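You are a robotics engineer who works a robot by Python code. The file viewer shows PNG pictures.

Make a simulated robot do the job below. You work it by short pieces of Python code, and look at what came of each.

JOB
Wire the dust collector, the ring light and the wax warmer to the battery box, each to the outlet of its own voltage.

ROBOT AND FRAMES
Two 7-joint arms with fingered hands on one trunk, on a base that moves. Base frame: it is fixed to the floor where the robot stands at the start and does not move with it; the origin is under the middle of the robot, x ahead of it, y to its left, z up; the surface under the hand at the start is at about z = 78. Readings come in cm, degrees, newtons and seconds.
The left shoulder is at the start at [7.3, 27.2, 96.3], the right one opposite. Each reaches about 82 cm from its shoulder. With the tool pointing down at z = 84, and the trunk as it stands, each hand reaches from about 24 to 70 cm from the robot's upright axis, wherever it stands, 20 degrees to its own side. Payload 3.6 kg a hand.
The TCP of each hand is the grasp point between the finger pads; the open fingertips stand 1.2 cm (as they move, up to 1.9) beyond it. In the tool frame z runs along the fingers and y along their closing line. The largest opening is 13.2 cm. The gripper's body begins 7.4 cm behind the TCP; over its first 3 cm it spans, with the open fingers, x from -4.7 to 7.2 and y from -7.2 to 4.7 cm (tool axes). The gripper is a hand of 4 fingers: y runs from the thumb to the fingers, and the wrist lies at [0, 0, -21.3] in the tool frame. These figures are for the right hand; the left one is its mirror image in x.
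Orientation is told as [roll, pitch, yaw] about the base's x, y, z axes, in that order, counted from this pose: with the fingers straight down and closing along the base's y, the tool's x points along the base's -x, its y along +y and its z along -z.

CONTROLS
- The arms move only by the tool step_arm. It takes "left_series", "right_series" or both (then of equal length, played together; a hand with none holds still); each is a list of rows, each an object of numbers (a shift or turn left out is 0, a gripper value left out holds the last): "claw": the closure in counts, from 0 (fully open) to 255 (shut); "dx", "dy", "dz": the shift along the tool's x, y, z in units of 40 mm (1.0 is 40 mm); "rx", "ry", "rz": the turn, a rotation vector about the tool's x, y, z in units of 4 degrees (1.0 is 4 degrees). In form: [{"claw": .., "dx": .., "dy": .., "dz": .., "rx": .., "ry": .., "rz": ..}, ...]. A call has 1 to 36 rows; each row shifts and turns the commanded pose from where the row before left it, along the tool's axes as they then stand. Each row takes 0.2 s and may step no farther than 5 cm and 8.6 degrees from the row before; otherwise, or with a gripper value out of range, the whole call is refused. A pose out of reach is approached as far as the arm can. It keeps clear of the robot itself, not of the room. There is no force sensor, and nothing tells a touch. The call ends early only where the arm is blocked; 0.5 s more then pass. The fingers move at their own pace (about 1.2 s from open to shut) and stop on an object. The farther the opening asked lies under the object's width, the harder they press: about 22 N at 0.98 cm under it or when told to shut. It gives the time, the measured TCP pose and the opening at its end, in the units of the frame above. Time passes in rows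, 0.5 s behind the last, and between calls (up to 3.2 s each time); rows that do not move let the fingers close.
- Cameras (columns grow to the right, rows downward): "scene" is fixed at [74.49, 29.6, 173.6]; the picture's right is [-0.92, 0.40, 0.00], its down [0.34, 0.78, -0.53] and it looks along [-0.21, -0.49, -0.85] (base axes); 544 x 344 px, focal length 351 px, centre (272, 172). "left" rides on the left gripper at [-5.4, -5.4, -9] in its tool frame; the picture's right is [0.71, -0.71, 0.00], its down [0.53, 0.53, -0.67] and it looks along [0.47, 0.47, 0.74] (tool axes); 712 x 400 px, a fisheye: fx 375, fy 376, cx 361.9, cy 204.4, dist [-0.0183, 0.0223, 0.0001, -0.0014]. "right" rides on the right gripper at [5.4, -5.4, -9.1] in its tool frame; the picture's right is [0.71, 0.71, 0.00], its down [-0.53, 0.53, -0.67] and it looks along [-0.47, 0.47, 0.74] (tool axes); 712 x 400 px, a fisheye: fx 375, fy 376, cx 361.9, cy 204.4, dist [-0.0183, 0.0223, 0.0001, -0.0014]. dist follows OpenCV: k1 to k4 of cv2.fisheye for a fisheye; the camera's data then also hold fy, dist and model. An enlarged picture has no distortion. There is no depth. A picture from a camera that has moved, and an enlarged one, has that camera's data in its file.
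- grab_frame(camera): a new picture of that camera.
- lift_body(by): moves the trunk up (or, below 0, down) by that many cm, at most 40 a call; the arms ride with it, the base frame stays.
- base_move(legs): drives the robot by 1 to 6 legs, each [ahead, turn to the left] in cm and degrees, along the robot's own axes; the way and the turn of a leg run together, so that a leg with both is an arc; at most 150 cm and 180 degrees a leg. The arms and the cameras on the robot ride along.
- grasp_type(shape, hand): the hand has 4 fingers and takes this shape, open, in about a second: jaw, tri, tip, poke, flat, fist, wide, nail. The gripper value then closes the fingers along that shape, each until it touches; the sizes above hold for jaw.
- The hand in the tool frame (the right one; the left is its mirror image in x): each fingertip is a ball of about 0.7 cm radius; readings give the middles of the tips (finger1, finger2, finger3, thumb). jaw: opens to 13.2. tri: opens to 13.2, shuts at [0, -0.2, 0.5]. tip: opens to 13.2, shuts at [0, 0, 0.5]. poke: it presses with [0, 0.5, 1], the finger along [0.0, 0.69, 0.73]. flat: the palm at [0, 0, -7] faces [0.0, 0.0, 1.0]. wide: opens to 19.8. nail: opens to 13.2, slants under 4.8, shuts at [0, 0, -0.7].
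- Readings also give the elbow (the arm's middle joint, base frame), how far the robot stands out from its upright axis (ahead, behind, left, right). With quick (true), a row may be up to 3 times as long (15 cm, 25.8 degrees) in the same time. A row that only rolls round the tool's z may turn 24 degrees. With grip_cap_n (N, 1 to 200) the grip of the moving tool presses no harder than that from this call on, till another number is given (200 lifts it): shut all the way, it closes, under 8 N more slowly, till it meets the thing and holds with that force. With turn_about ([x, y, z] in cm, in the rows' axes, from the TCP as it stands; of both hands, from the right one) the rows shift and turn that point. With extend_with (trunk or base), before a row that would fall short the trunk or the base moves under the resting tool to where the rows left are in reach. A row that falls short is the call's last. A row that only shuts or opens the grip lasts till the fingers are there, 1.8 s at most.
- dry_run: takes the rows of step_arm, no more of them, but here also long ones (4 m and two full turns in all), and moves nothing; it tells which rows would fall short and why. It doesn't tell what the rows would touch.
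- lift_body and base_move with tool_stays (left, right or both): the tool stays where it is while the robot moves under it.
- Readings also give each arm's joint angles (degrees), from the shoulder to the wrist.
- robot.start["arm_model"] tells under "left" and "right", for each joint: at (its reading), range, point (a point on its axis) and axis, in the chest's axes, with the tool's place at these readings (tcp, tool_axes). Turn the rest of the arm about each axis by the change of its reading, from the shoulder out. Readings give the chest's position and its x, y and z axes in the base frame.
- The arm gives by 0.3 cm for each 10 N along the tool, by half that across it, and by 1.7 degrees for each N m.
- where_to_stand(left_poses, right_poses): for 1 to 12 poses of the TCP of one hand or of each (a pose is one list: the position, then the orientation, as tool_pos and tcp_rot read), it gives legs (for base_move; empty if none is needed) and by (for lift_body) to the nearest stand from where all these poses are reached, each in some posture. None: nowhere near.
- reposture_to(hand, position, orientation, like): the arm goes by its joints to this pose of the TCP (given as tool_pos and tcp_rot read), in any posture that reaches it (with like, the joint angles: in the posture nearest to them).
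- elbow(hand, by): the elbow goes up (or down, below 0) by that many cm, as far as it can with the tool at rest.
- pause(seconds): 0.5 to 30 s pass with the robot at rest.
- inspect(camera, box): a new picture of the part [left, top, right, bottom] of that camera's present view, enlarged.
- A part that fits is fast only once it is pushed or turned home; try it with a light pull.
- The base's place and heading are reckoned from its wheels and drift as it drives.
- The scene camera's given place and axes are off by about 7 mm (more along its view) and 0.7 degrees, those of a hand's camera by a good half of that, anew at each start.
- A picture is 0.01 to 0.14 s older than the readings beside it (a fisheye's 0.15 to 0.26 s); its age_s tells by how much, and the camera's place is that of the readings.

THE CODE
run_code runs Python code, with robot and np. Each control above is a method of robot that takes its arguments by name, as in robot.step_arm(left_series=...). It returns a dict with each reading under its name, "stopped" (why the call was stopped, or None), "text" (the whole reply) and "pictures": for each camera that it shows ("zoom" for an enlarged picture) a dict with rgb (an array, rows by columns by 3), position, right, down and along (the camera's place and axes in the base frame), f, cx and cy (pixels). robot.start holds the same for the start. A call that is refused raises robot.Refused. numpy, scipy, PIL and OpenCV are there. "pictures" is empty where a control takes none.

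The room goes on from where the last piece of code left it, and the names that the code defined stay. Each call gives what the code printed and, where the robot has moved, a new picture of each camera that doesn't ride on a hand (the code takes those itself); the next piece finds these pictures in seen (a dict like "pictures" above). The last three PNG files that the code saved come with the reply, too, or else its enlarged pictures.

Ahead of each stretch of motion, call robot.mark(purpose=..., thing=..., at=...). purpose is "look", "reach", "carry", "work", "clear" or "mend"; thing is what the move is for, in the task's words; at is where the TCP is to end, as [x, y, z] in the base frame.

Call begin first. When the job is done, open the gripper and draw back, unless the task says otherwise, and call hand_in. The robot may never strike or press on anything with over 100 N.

Request:
begin()

```text
The code runs in /workdir/runs/start0.
clock: 0.0
left_tool_pos: [41.57, -4.69, 110.8]
left_tcp_rot: [0.0, 0.0, 0.1]
left_grip_width: 13.19
left_shape: jaw
left_fingertips: [[-7.28, -0.03, 0.45], [-0.06, 7.28, 0.51], [7.3, 0.04, 0.49], [0.01, -7.3, 0.54]]
left_joint angles: [150.4, 16.3, -88.1, 35.4, -44.1, 115.3, -31.0]
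left_elbow: [26.41, 16.01, 118.04]
right_tool_pos: [39.86, -44.33, 108.94]
right_tcp_rot: [0.0, 0.0, -0.1]
right_grip_width: 13.19
right_shape: jaw
right_fingertips: [[7.23, -0.04, 0.49], [0.01, 7.24, 0.43], [-7.27, 0.04, 0.51], [-0.02, -7.23, 0.47]]
right_joint angles: [168.9, 84.6, -130.4, 78.2, -53.9, 115.2, 107.9]
right_elbow: [14.95, -49.74, 116.37]
trunk travel left (down, up): [-20.8, 46.7]
robot x, y, heading: [-0.04, 0.34, 0.1]
stands out: [49.7, 25.0, 34.5, 57.3]
chest position: [3.84, -0.04, 93.16]
chest axes: [[0.9837, 0.0001, -0.1796], [-0.0001, 1.0, 0.0001], [0.1796, 0.0, 0.9837]]
at 0 s; pictures: scene
```

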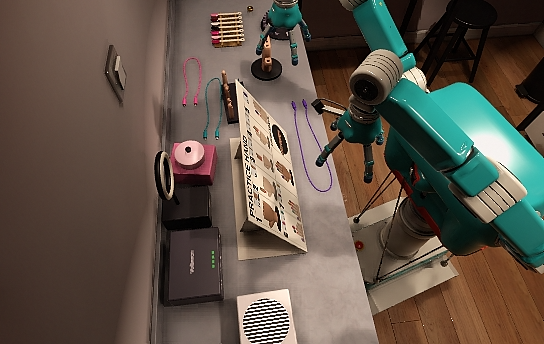

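```python
from PIL import Image
import json
print(robot.start.keys())
def save(p,name,scale=1):
    im=Image.fromarray(p['rgb'])
    if scale!=1: im=im.resize((int(im.width*scale),int(im.height*scale)),Image.LANCZOS)
    im.save(name)
s=robot.grab_frame(camera='scene')['pictures']['scene']
print({k:v for k,v in s.items() if k!='rgb'})
save(s,'scene.png',3)
l=robot.grab_frame(camera='left')['pictures']['left']
r=robot.grab_frame(camera='right')['pictures']['right']
print({k:v for k,v in l.items() if k!='rgb'})
save(l,'l.png',2);save(r,'r.png',2)
print(robot.start['arm_model'])
```

```text
dict_keys(['stopped', 'text', 'clock', 'left_tool_pos', 'left_tcp_rot', 'left_grip_width', 'left_shape', 'left_fingertips', 'left_joint angles', 'left_elbow', 'right_tool_pos', 'right_tcp_rot', 'right_grip_width', 'right_shape', 'right_fingertips', 'right_joint angles', 'right_elbow', 'trunk travel left (down, up)', 'robot x, y, heading', 'stands out', 'chest position', 'chest axes', 'pictures', 'arm_model'])
{'position': array([ 74.49,  29.6 , 173.6 ]), 'right': array([-0.9179,  0.3968,  0.    ]), 'down': array([ 0.3366,  0.7786, -0.5297]), 'along': array([-0.2102, -0.4862, -0.8482]), 'f': 351.2, 'cx': 272.0, 'cy': 172.0, 'age_s': 0.033}
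{'position': array([ 47.08, -10.14, 119.82]), 'right': array([-7.080e-01, -7.062e-01, -5.000e-04]), 'down': array([-0.5254,  0.5263,  0.6685]), 'along': array([-0.4719,  0.4735, -0.7437]), 'f': 375.0, 'cx': 361.9, 'cy': 204.4, 'fy': 376.0, 'dist': array([-0.0183,  0.0223,  0.0001, -0.0014]), 'model': 'fisheye', 'age_s': 0.201}
{'left': {'at': [150.41, 16.29, -88.12, 35.37, -44.12, 115.25, -30.99], 'range': [[-66.0, 170.0], [-23.0, 147.0], [-147.0, 147.0], [2.0, 144.0], [-164.0, 164.0], [-115.0, 115.0], [-172.0, 172.0]], 'point': [[1.89, 21.46, 0.14], [2.88, 27.16, 3.73], [7.5, 24.61, 11.46], [18.16, 15.89, 28.66], [22.59, 10.56, 35.4], [30.05, -4.62, 45.27], [31.04, -4.62, 39.86]], 'axis': [[0.0003, -0.9554, -0.2955], [-0.87, -0.1459, 0.471], [-0.493, 0.272, -0.8264], [0.8693, 0.1146, -0.4808], [-0.3811, 0.7748, -0.5043], [0.8432, 0.515, 0.1541], [-0.1803, 0.001, 0.9836]], 'slides': [False, False, False, False, False, False, False], 'tcp': [33.89, -4.64, 24.33], 'tool_axes': [[-0.9836, -0.0003, -0.1803], [-0.0001, 1.0, -0.001], [0.1803, -0.001, -0.9836]]}, 'right': {'at': [168.86, 84.62, -130.41, 78.19, -53.89, 115.22, 107.94], 'range': [[-66.0, 170.0], [-23.0, 147.0], [-147.0, 147.0], [2.0, 144.0], [-164.0, 164.0], [-115.0, 115.0], [-172.0, 172.0]], 'point': [[1.89, -21.45, 0.14], [2.28, -27.08, 3.94], [2.96, -34.29, 9.87], [6.82, -49.83, 25.01], [13.67, -49.73, 31.83], [28.75, -44.27, 43.06], [29.74, -44.27, 37.65]], 'axis': [[-0.0003, -0.9553, 0.2956], [0.9813, -0.0571, -0.1837], [0.0736, -0.7709, 0.6327], [-0.6319, 0.4548, 0.6276], [0.7703, 0.2787, 0.5736], [-0.303, 0.9514, -0.0554], [0.1794, -0.0001, -0.9838]], 'slides': [False, False, False, False, False, False, False], 'tcp': [32.57, -44.27, 22.12], 'tool_axes': [[-0.9838, 0.0, -0.1794], [0.0, 1.0, -0.0001], [0.1794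, -0.0001, -0.9838]]}}
at 0 s; pictures: scene.png, l.png, r.png
```

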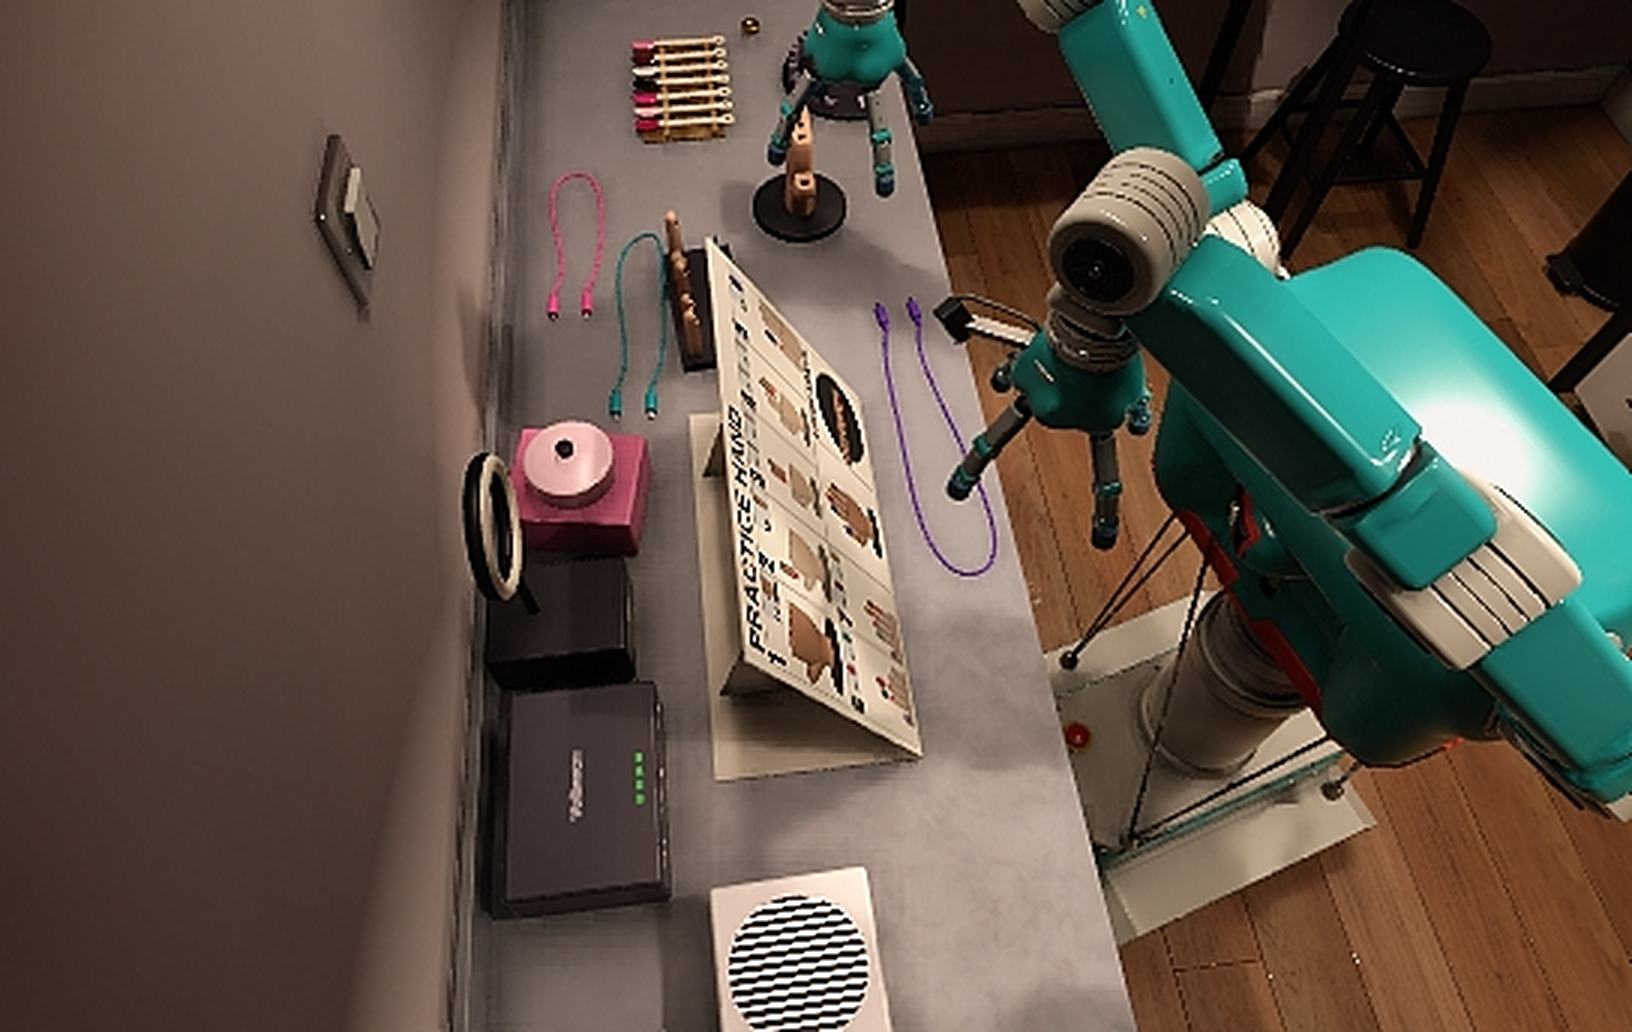

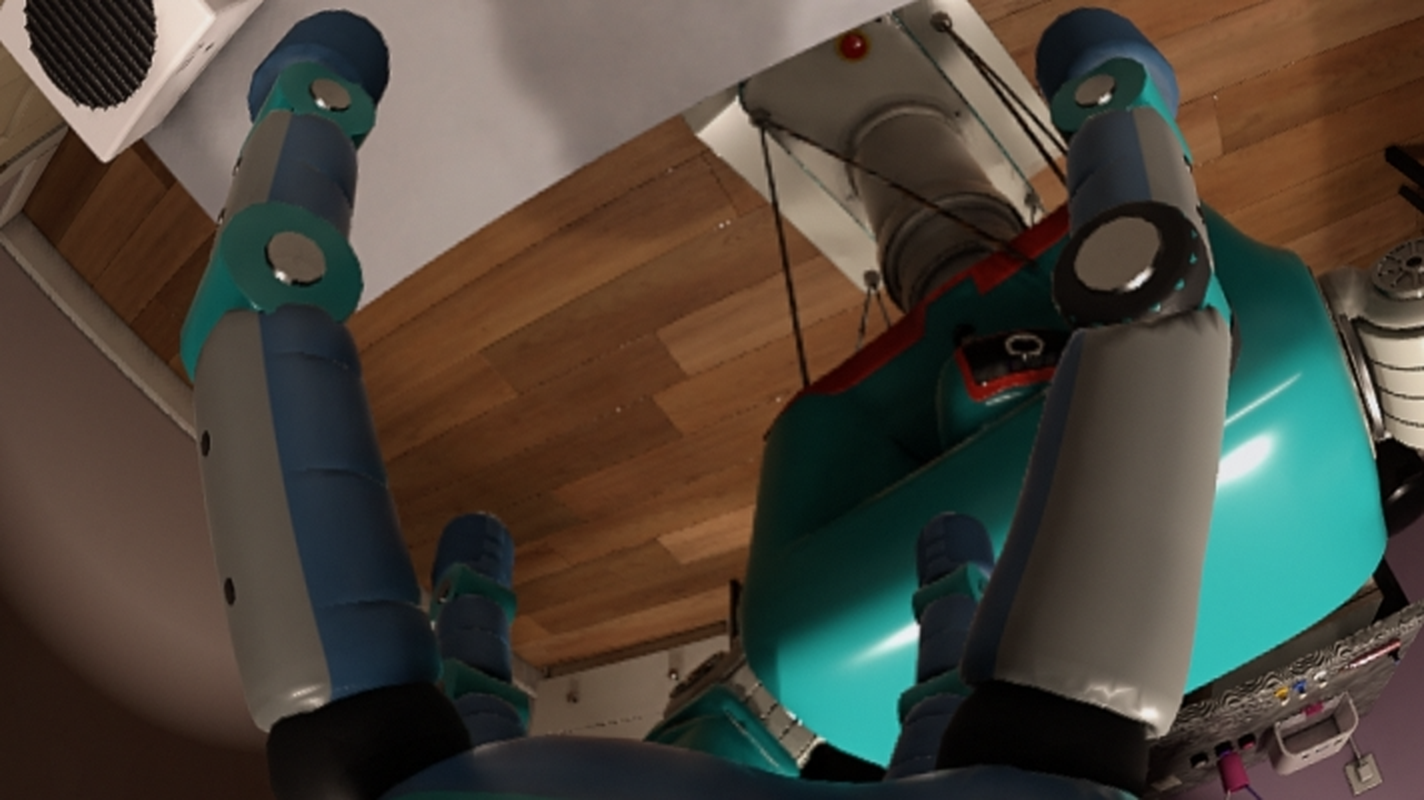

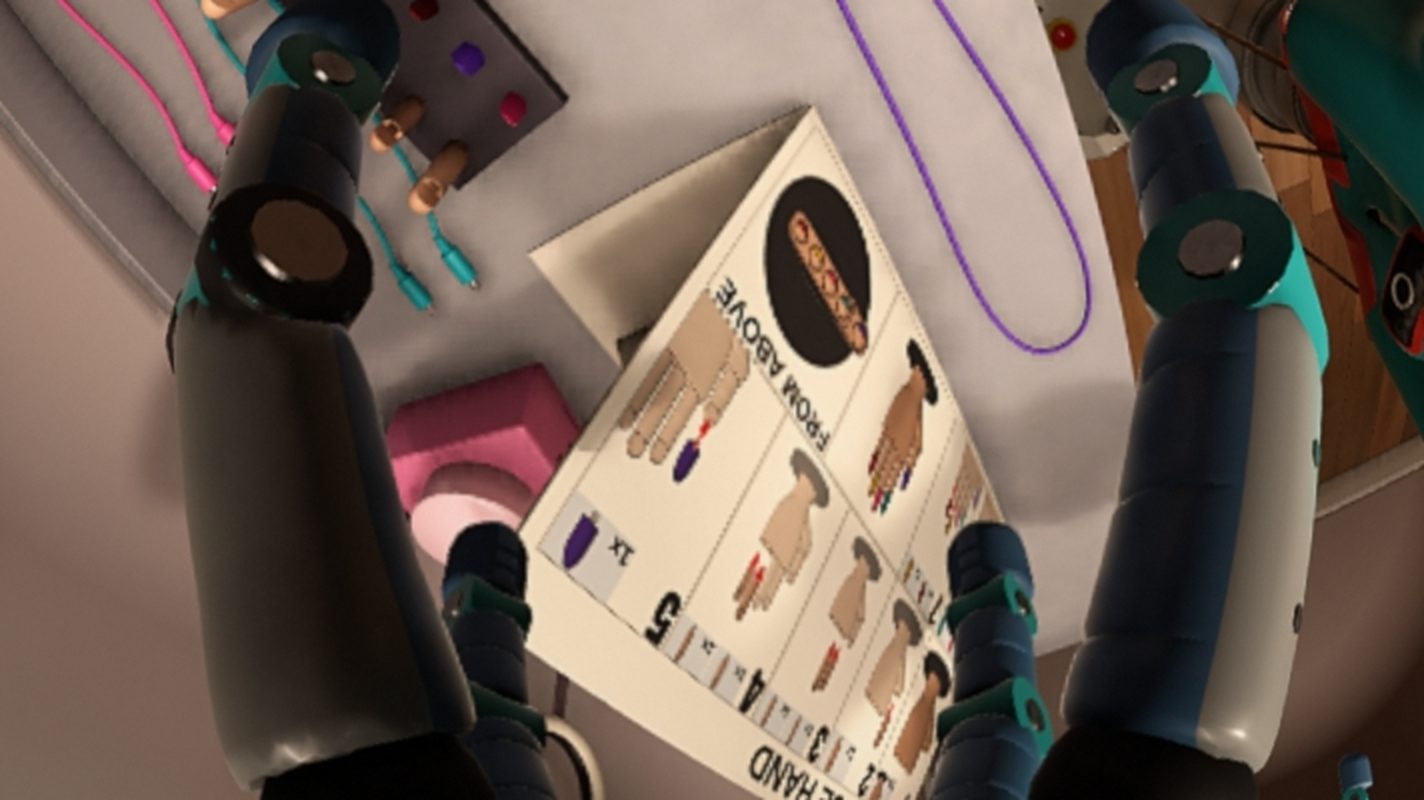

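```python
def zoom(cam,box,name=None):
    z=robot.inspect(camera=cam,box=box)['pictures']['zoom']
    if name: save(z,name)
    return z
z1=zoom('scene',[140,200,260,320],'z1.png')
z2=zoom('scene',[140,120,250,230],'z2.png')
z3=zoom('scene',[220,264,330,344],'z3.png')
print(z1['rgb'].shape,{k:v for k,v in z1.items() if k!='rgb'})
def ray(p,u,v):
    if p.get('model')=='fisheye':
        import cv2
        K=np.array([[p['f'],0,p['cx']],[0,p['fy'],p['cy']],[0,0,1.]])
        x,y=(u-p['cx'])/p['f'],(v-p['cy'])/p['fy']
        td=np.hypot(x,y); th=td; k=p['dist']
        for i in range(30):
            th-= (th*(1+k[0]*th**2+k[1]*th**4+k[2]*th**6+k[3]*th**8)-td)/(1+3*k[0]*th**2+5*k[1]*th**4+7*k[2]*th**6+9*k[3]*th**8)
        d=np.sin(th)*(x*p['right']+y*p['down'])/max(td,1e-9)+np.cos(th)*p['along']
    else:
        d=(u-p['cx'])/p['f']*p['right']+(v-p['cy'])/p.get('fy',p['f'])*p['down']+p['along']
    return d/np.linalg.norm(d)
def hit(p,u,v,z=78):
    d=ray(p,u,v); o=np.array(p['position']); return o+d*(z-o[2])/d[2]
def proj(p,X):
    d=np.array(X,float)-p['position']; x,y,z=d@p['right'],d@p['down'],d@p['along']
    if p.get('model')=='fisheye':
        r=np.hypot(x,y); th=np.arctan2(r,z); k=p['dist']
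        td=th*(1+k[0]*th**2+k[1]*th**4+k[2]*th**6+k[3]*th**8)
        return np.array([p['cx']+p['f']*td*x/r,p['cy']+p['fy']*td*y/r])
    return np.array([p['cx']+p['f']*x/z,p['cy']+p.get('fy',p['f'])*y/z])
for n,(u,v) in dict(edge1=(920,150),edge2=(1130,1020),wall1=(510,100),wall2=(465,1000),purp1=(881,315),purp2=(913,310),purpb=(970,574),pink1=(553,305),pink2=(587,303),pinkb=(577,175),teal1=(616,403),teal2=(652,402),tealb=(645,236),post1=(716,778),post2=(921,755),post3=(690,415),bat1=(670,900),bat2=(495,915),wax=(640,553),ring=(635,680)).items():
    print(n,hit(s,u/3,v/3).round(1))
```

```text
(344, 544, 3) {'position': array([ 74.49,  29.6 , 173.6 ]), 'right': array([-0.9179,  0.3968,  0.    ]), 'down': array([ 0.3366,  0.7786, -0.5297]), 'along': array([-0.2102, -0.4862, -0.8482]), 'f': 1006.7, 'cx': 478.4, 'cy': -80.3, 'age_s': 0.033}
edge1 [ 14.4 -73.7  78. ]
edge2 [46.5 30.  78. ]
wall1 [  63.  -106.4   78. ]
wall2 [96.4  6.8 78. ]
purp1 [ 32.1 -48.5  78. ]
purp2 [ 28.2 -47.7  78. ]
purpb [ 39.  -12.4  78. ]
pink1 [ 68.2 -65.9  78. ]
pink2 [ 64.3 -64.5  78. ]
pinkb [ 58.8 -87.4  78. ]
teal1 [ 65.8 -48.3  78. ]
teal2 [ 61.9 -46.8  78. ]
tealb [ 54.1 -72.8  78. ]
post1 [70.6 -2.6 78. ]
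post2 [52.2  2.9 78. ]
post3 [ 58.6 -43.3  78. ]
bat1 [78.1  6.  78. ]
bat2 [92.4  1.1 78. ]
wax [ 69.5 -28.3  78. ]
ring [ 74.5 -14.9  78. ]
at 0 s; pictures: z1.png, z2.png, z3.png
```

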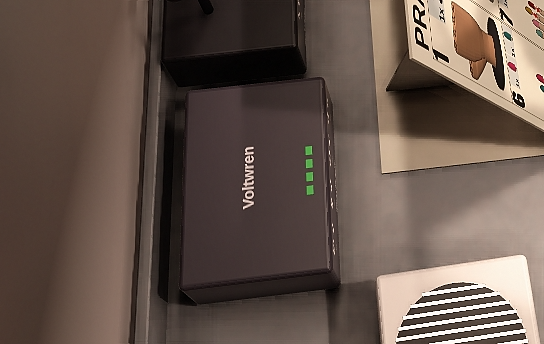

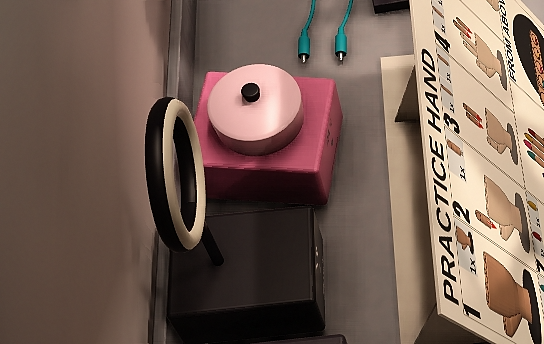

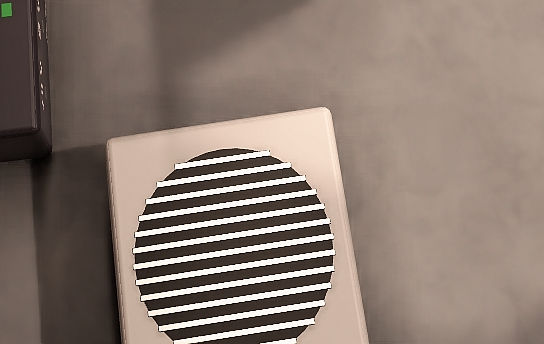

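```python
z1=zoom('scene',[170,45,260,145]);save(z1,'z1.png',2)
z2=zoom('scene',[270,90,350,200]);save(z2,'z2.png',2)
z3=zoom('left',[0,0,160,100]);save(z3,'z3.png',2)
```

```text
at 0 s; pictures: z1.png, z2.png, z3.png
```

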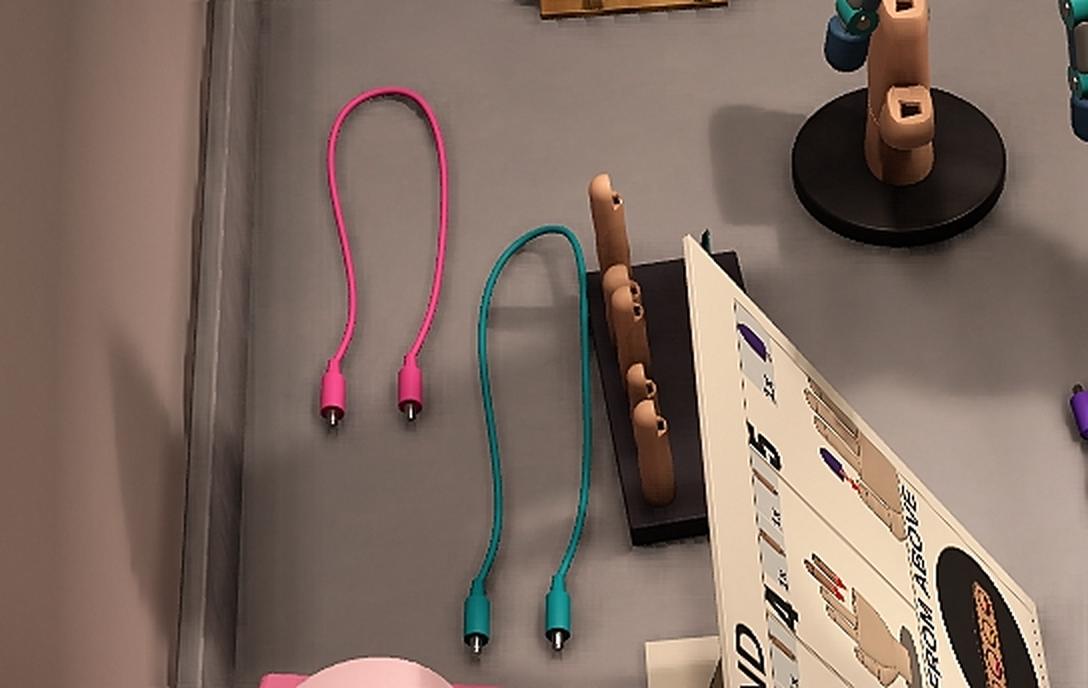

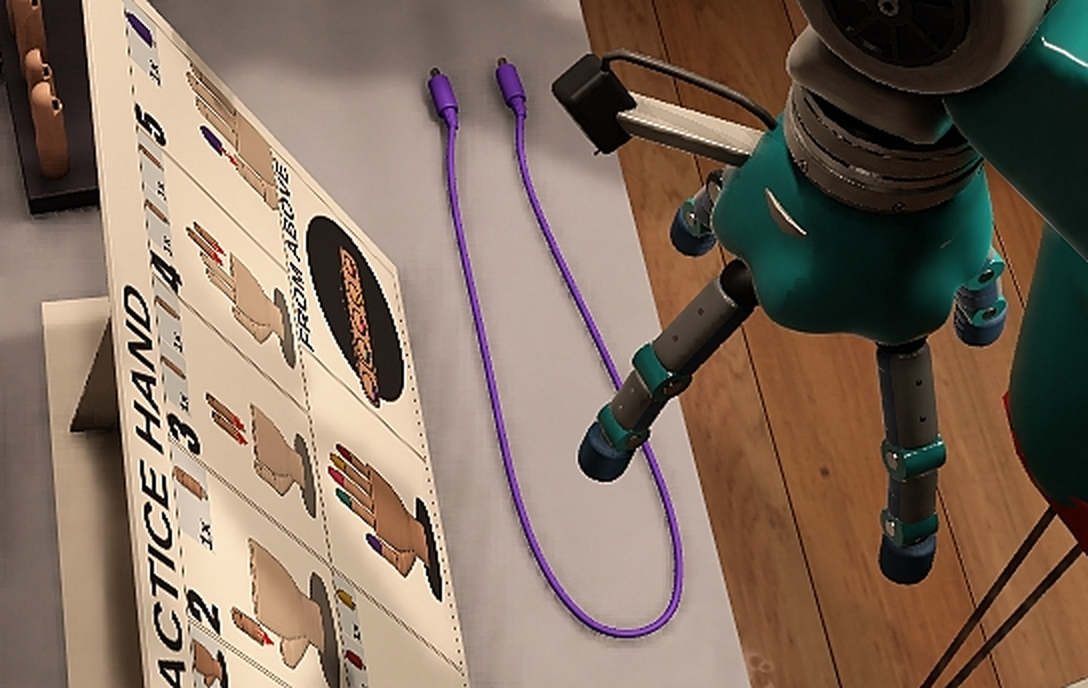

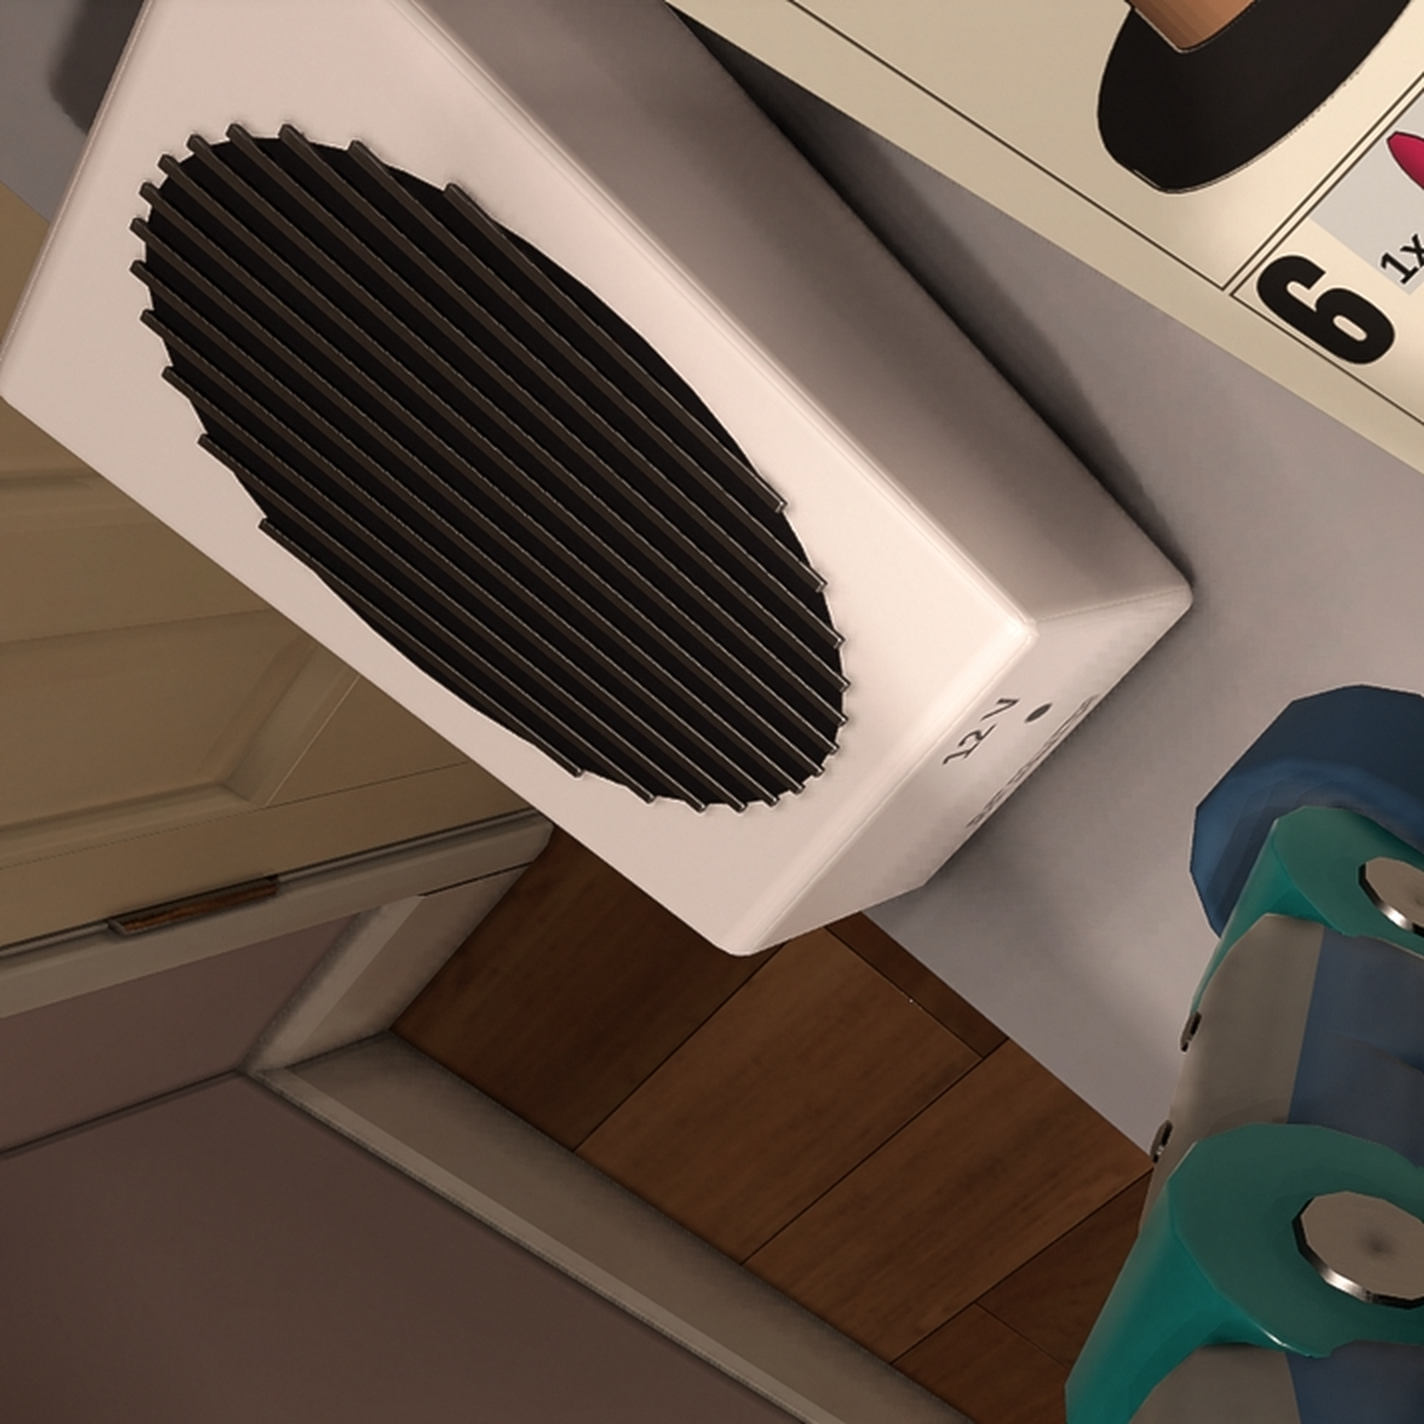

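```python
z1=zoom('scene',[190,222,260,306]);save(z1,'z1.png',3)
z2=zoom('scene',[180,140,270,230]);save(z2,'z2.png',3)
z3=zoom('right',[150,40,330,260]);save(z3,'z3.png',2)
```

```text
at 0 s; pictures: z1.png, z2.png, z3.png
```

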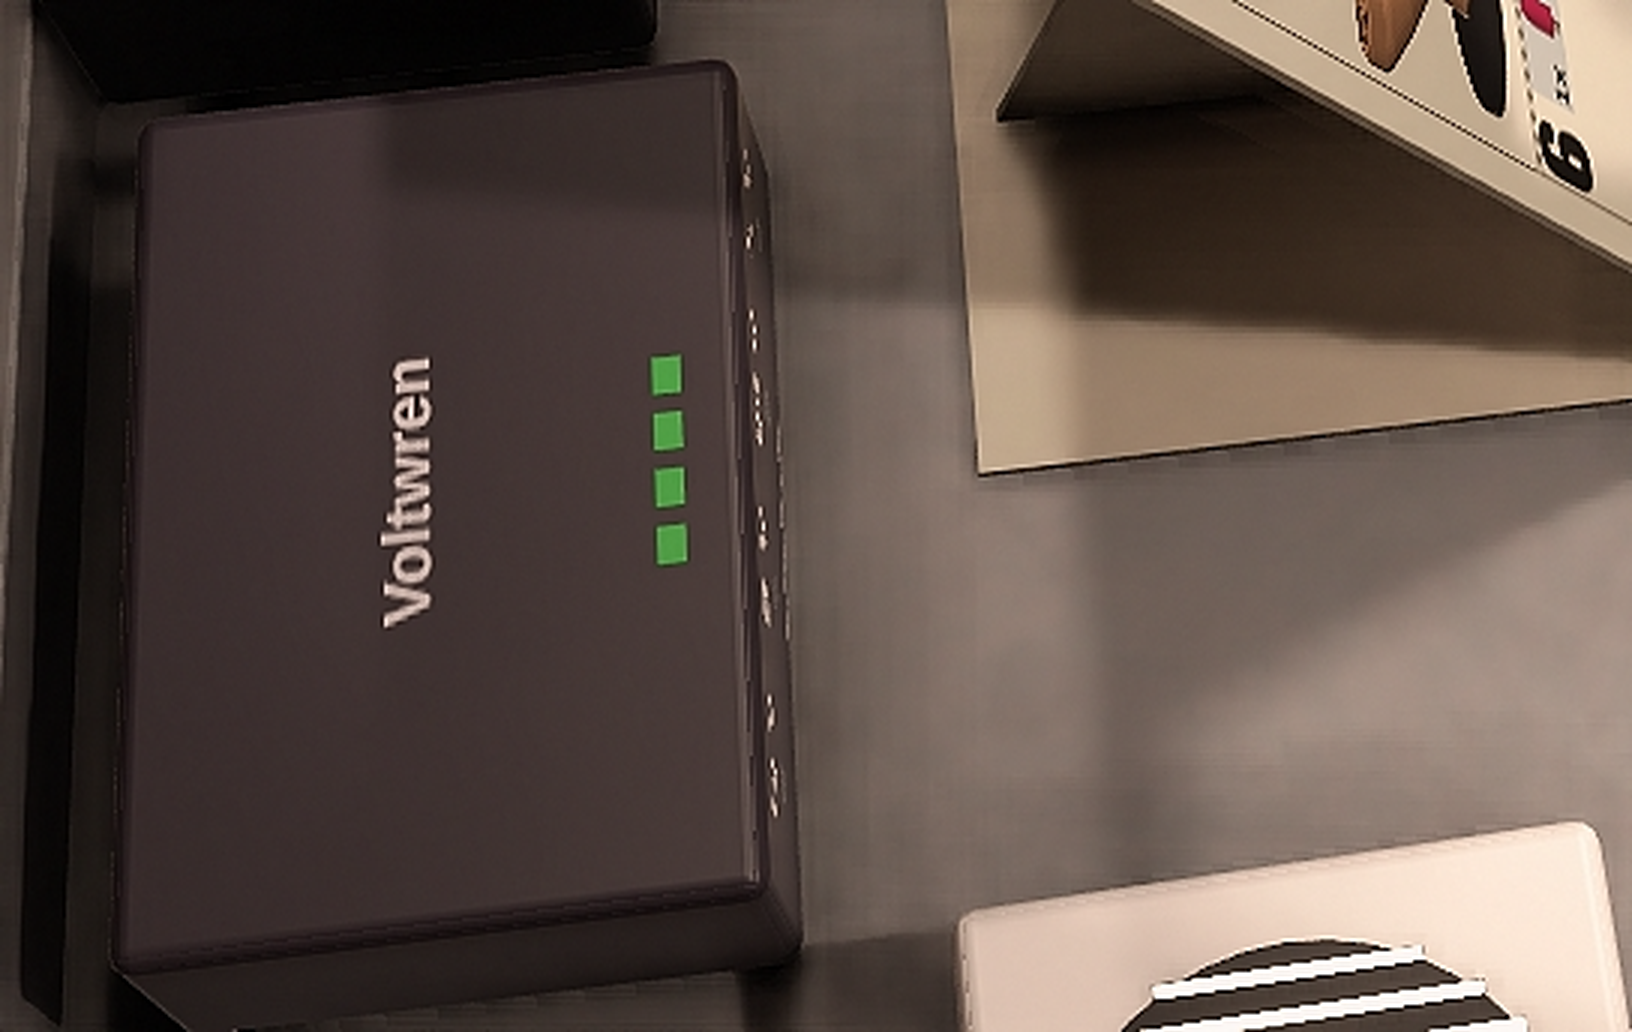

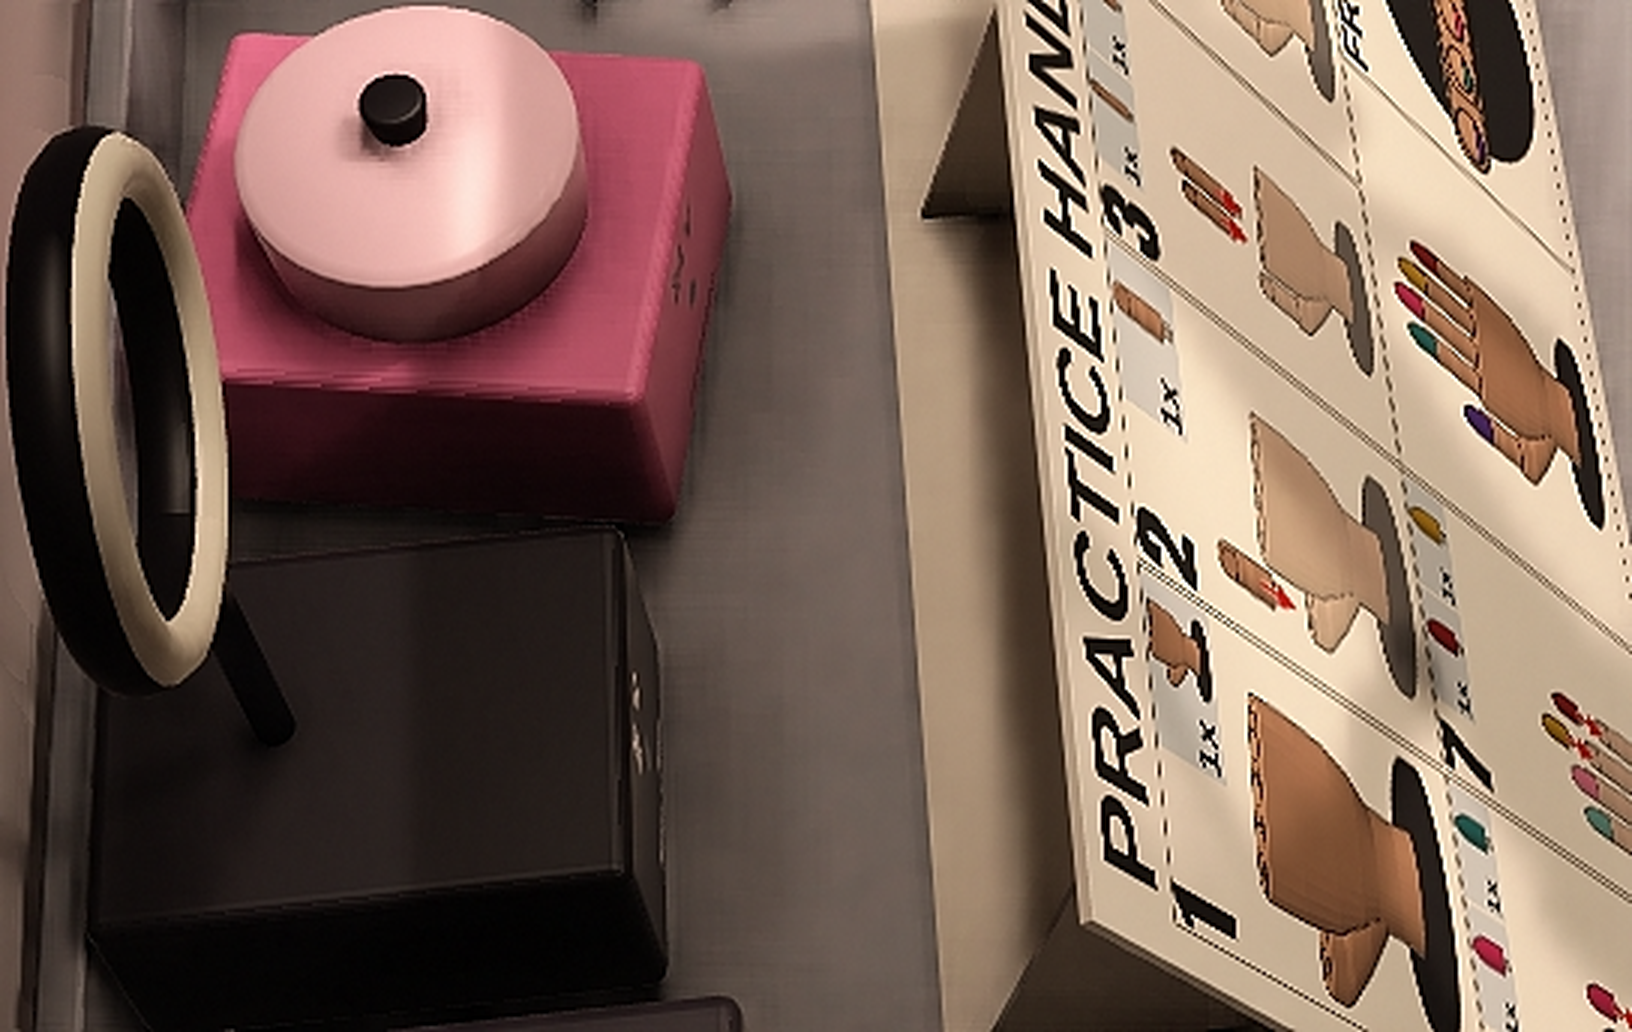

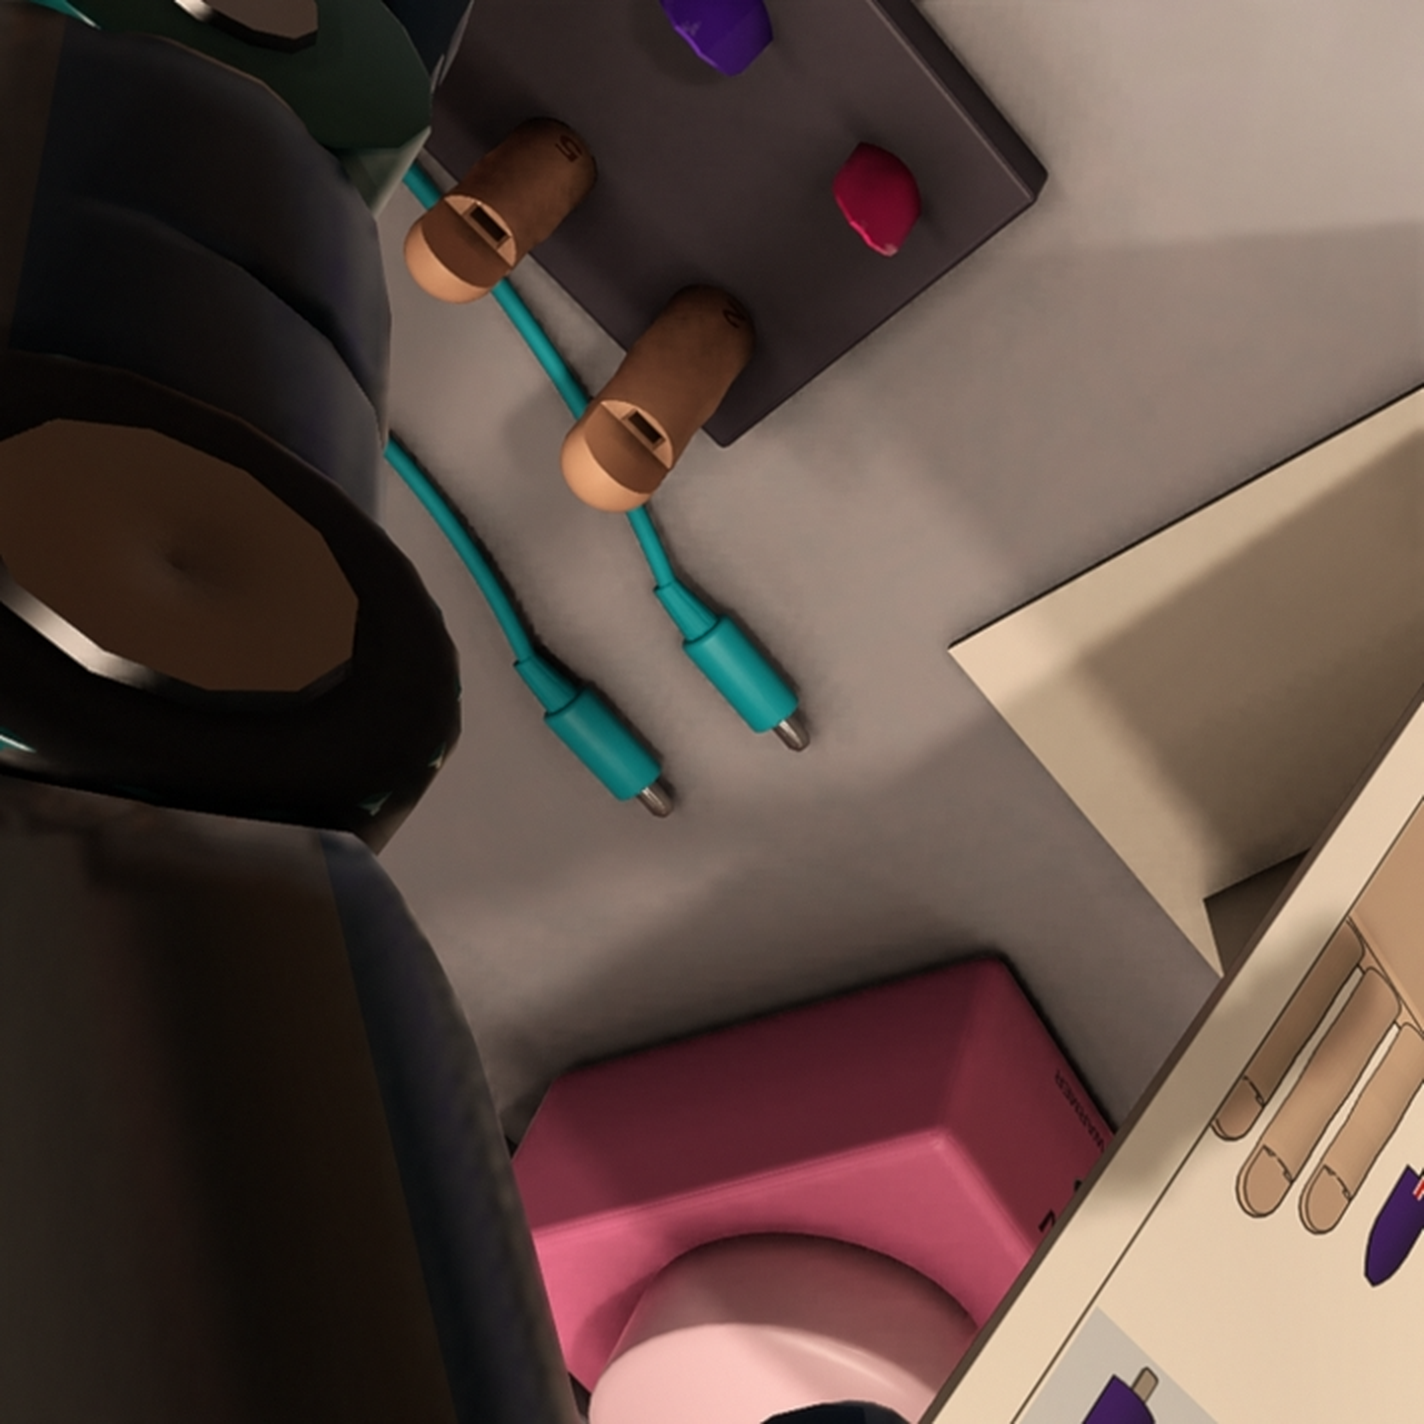

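```python
zA=zoom('right',[200,20,520,400]);save(zA,'z1.png',2)
zB=zoom('scene',[225,70,315,165]);save(zB,'z2.png',3)
zC=zoom('scene',[225,190,315,270]);save(zC,'z3.png',3)
print(zA['rgb'].shape)
```

```text
(712, 712, 3)
at 0 s; pictures: z1.png, z2.png, z3.png
```

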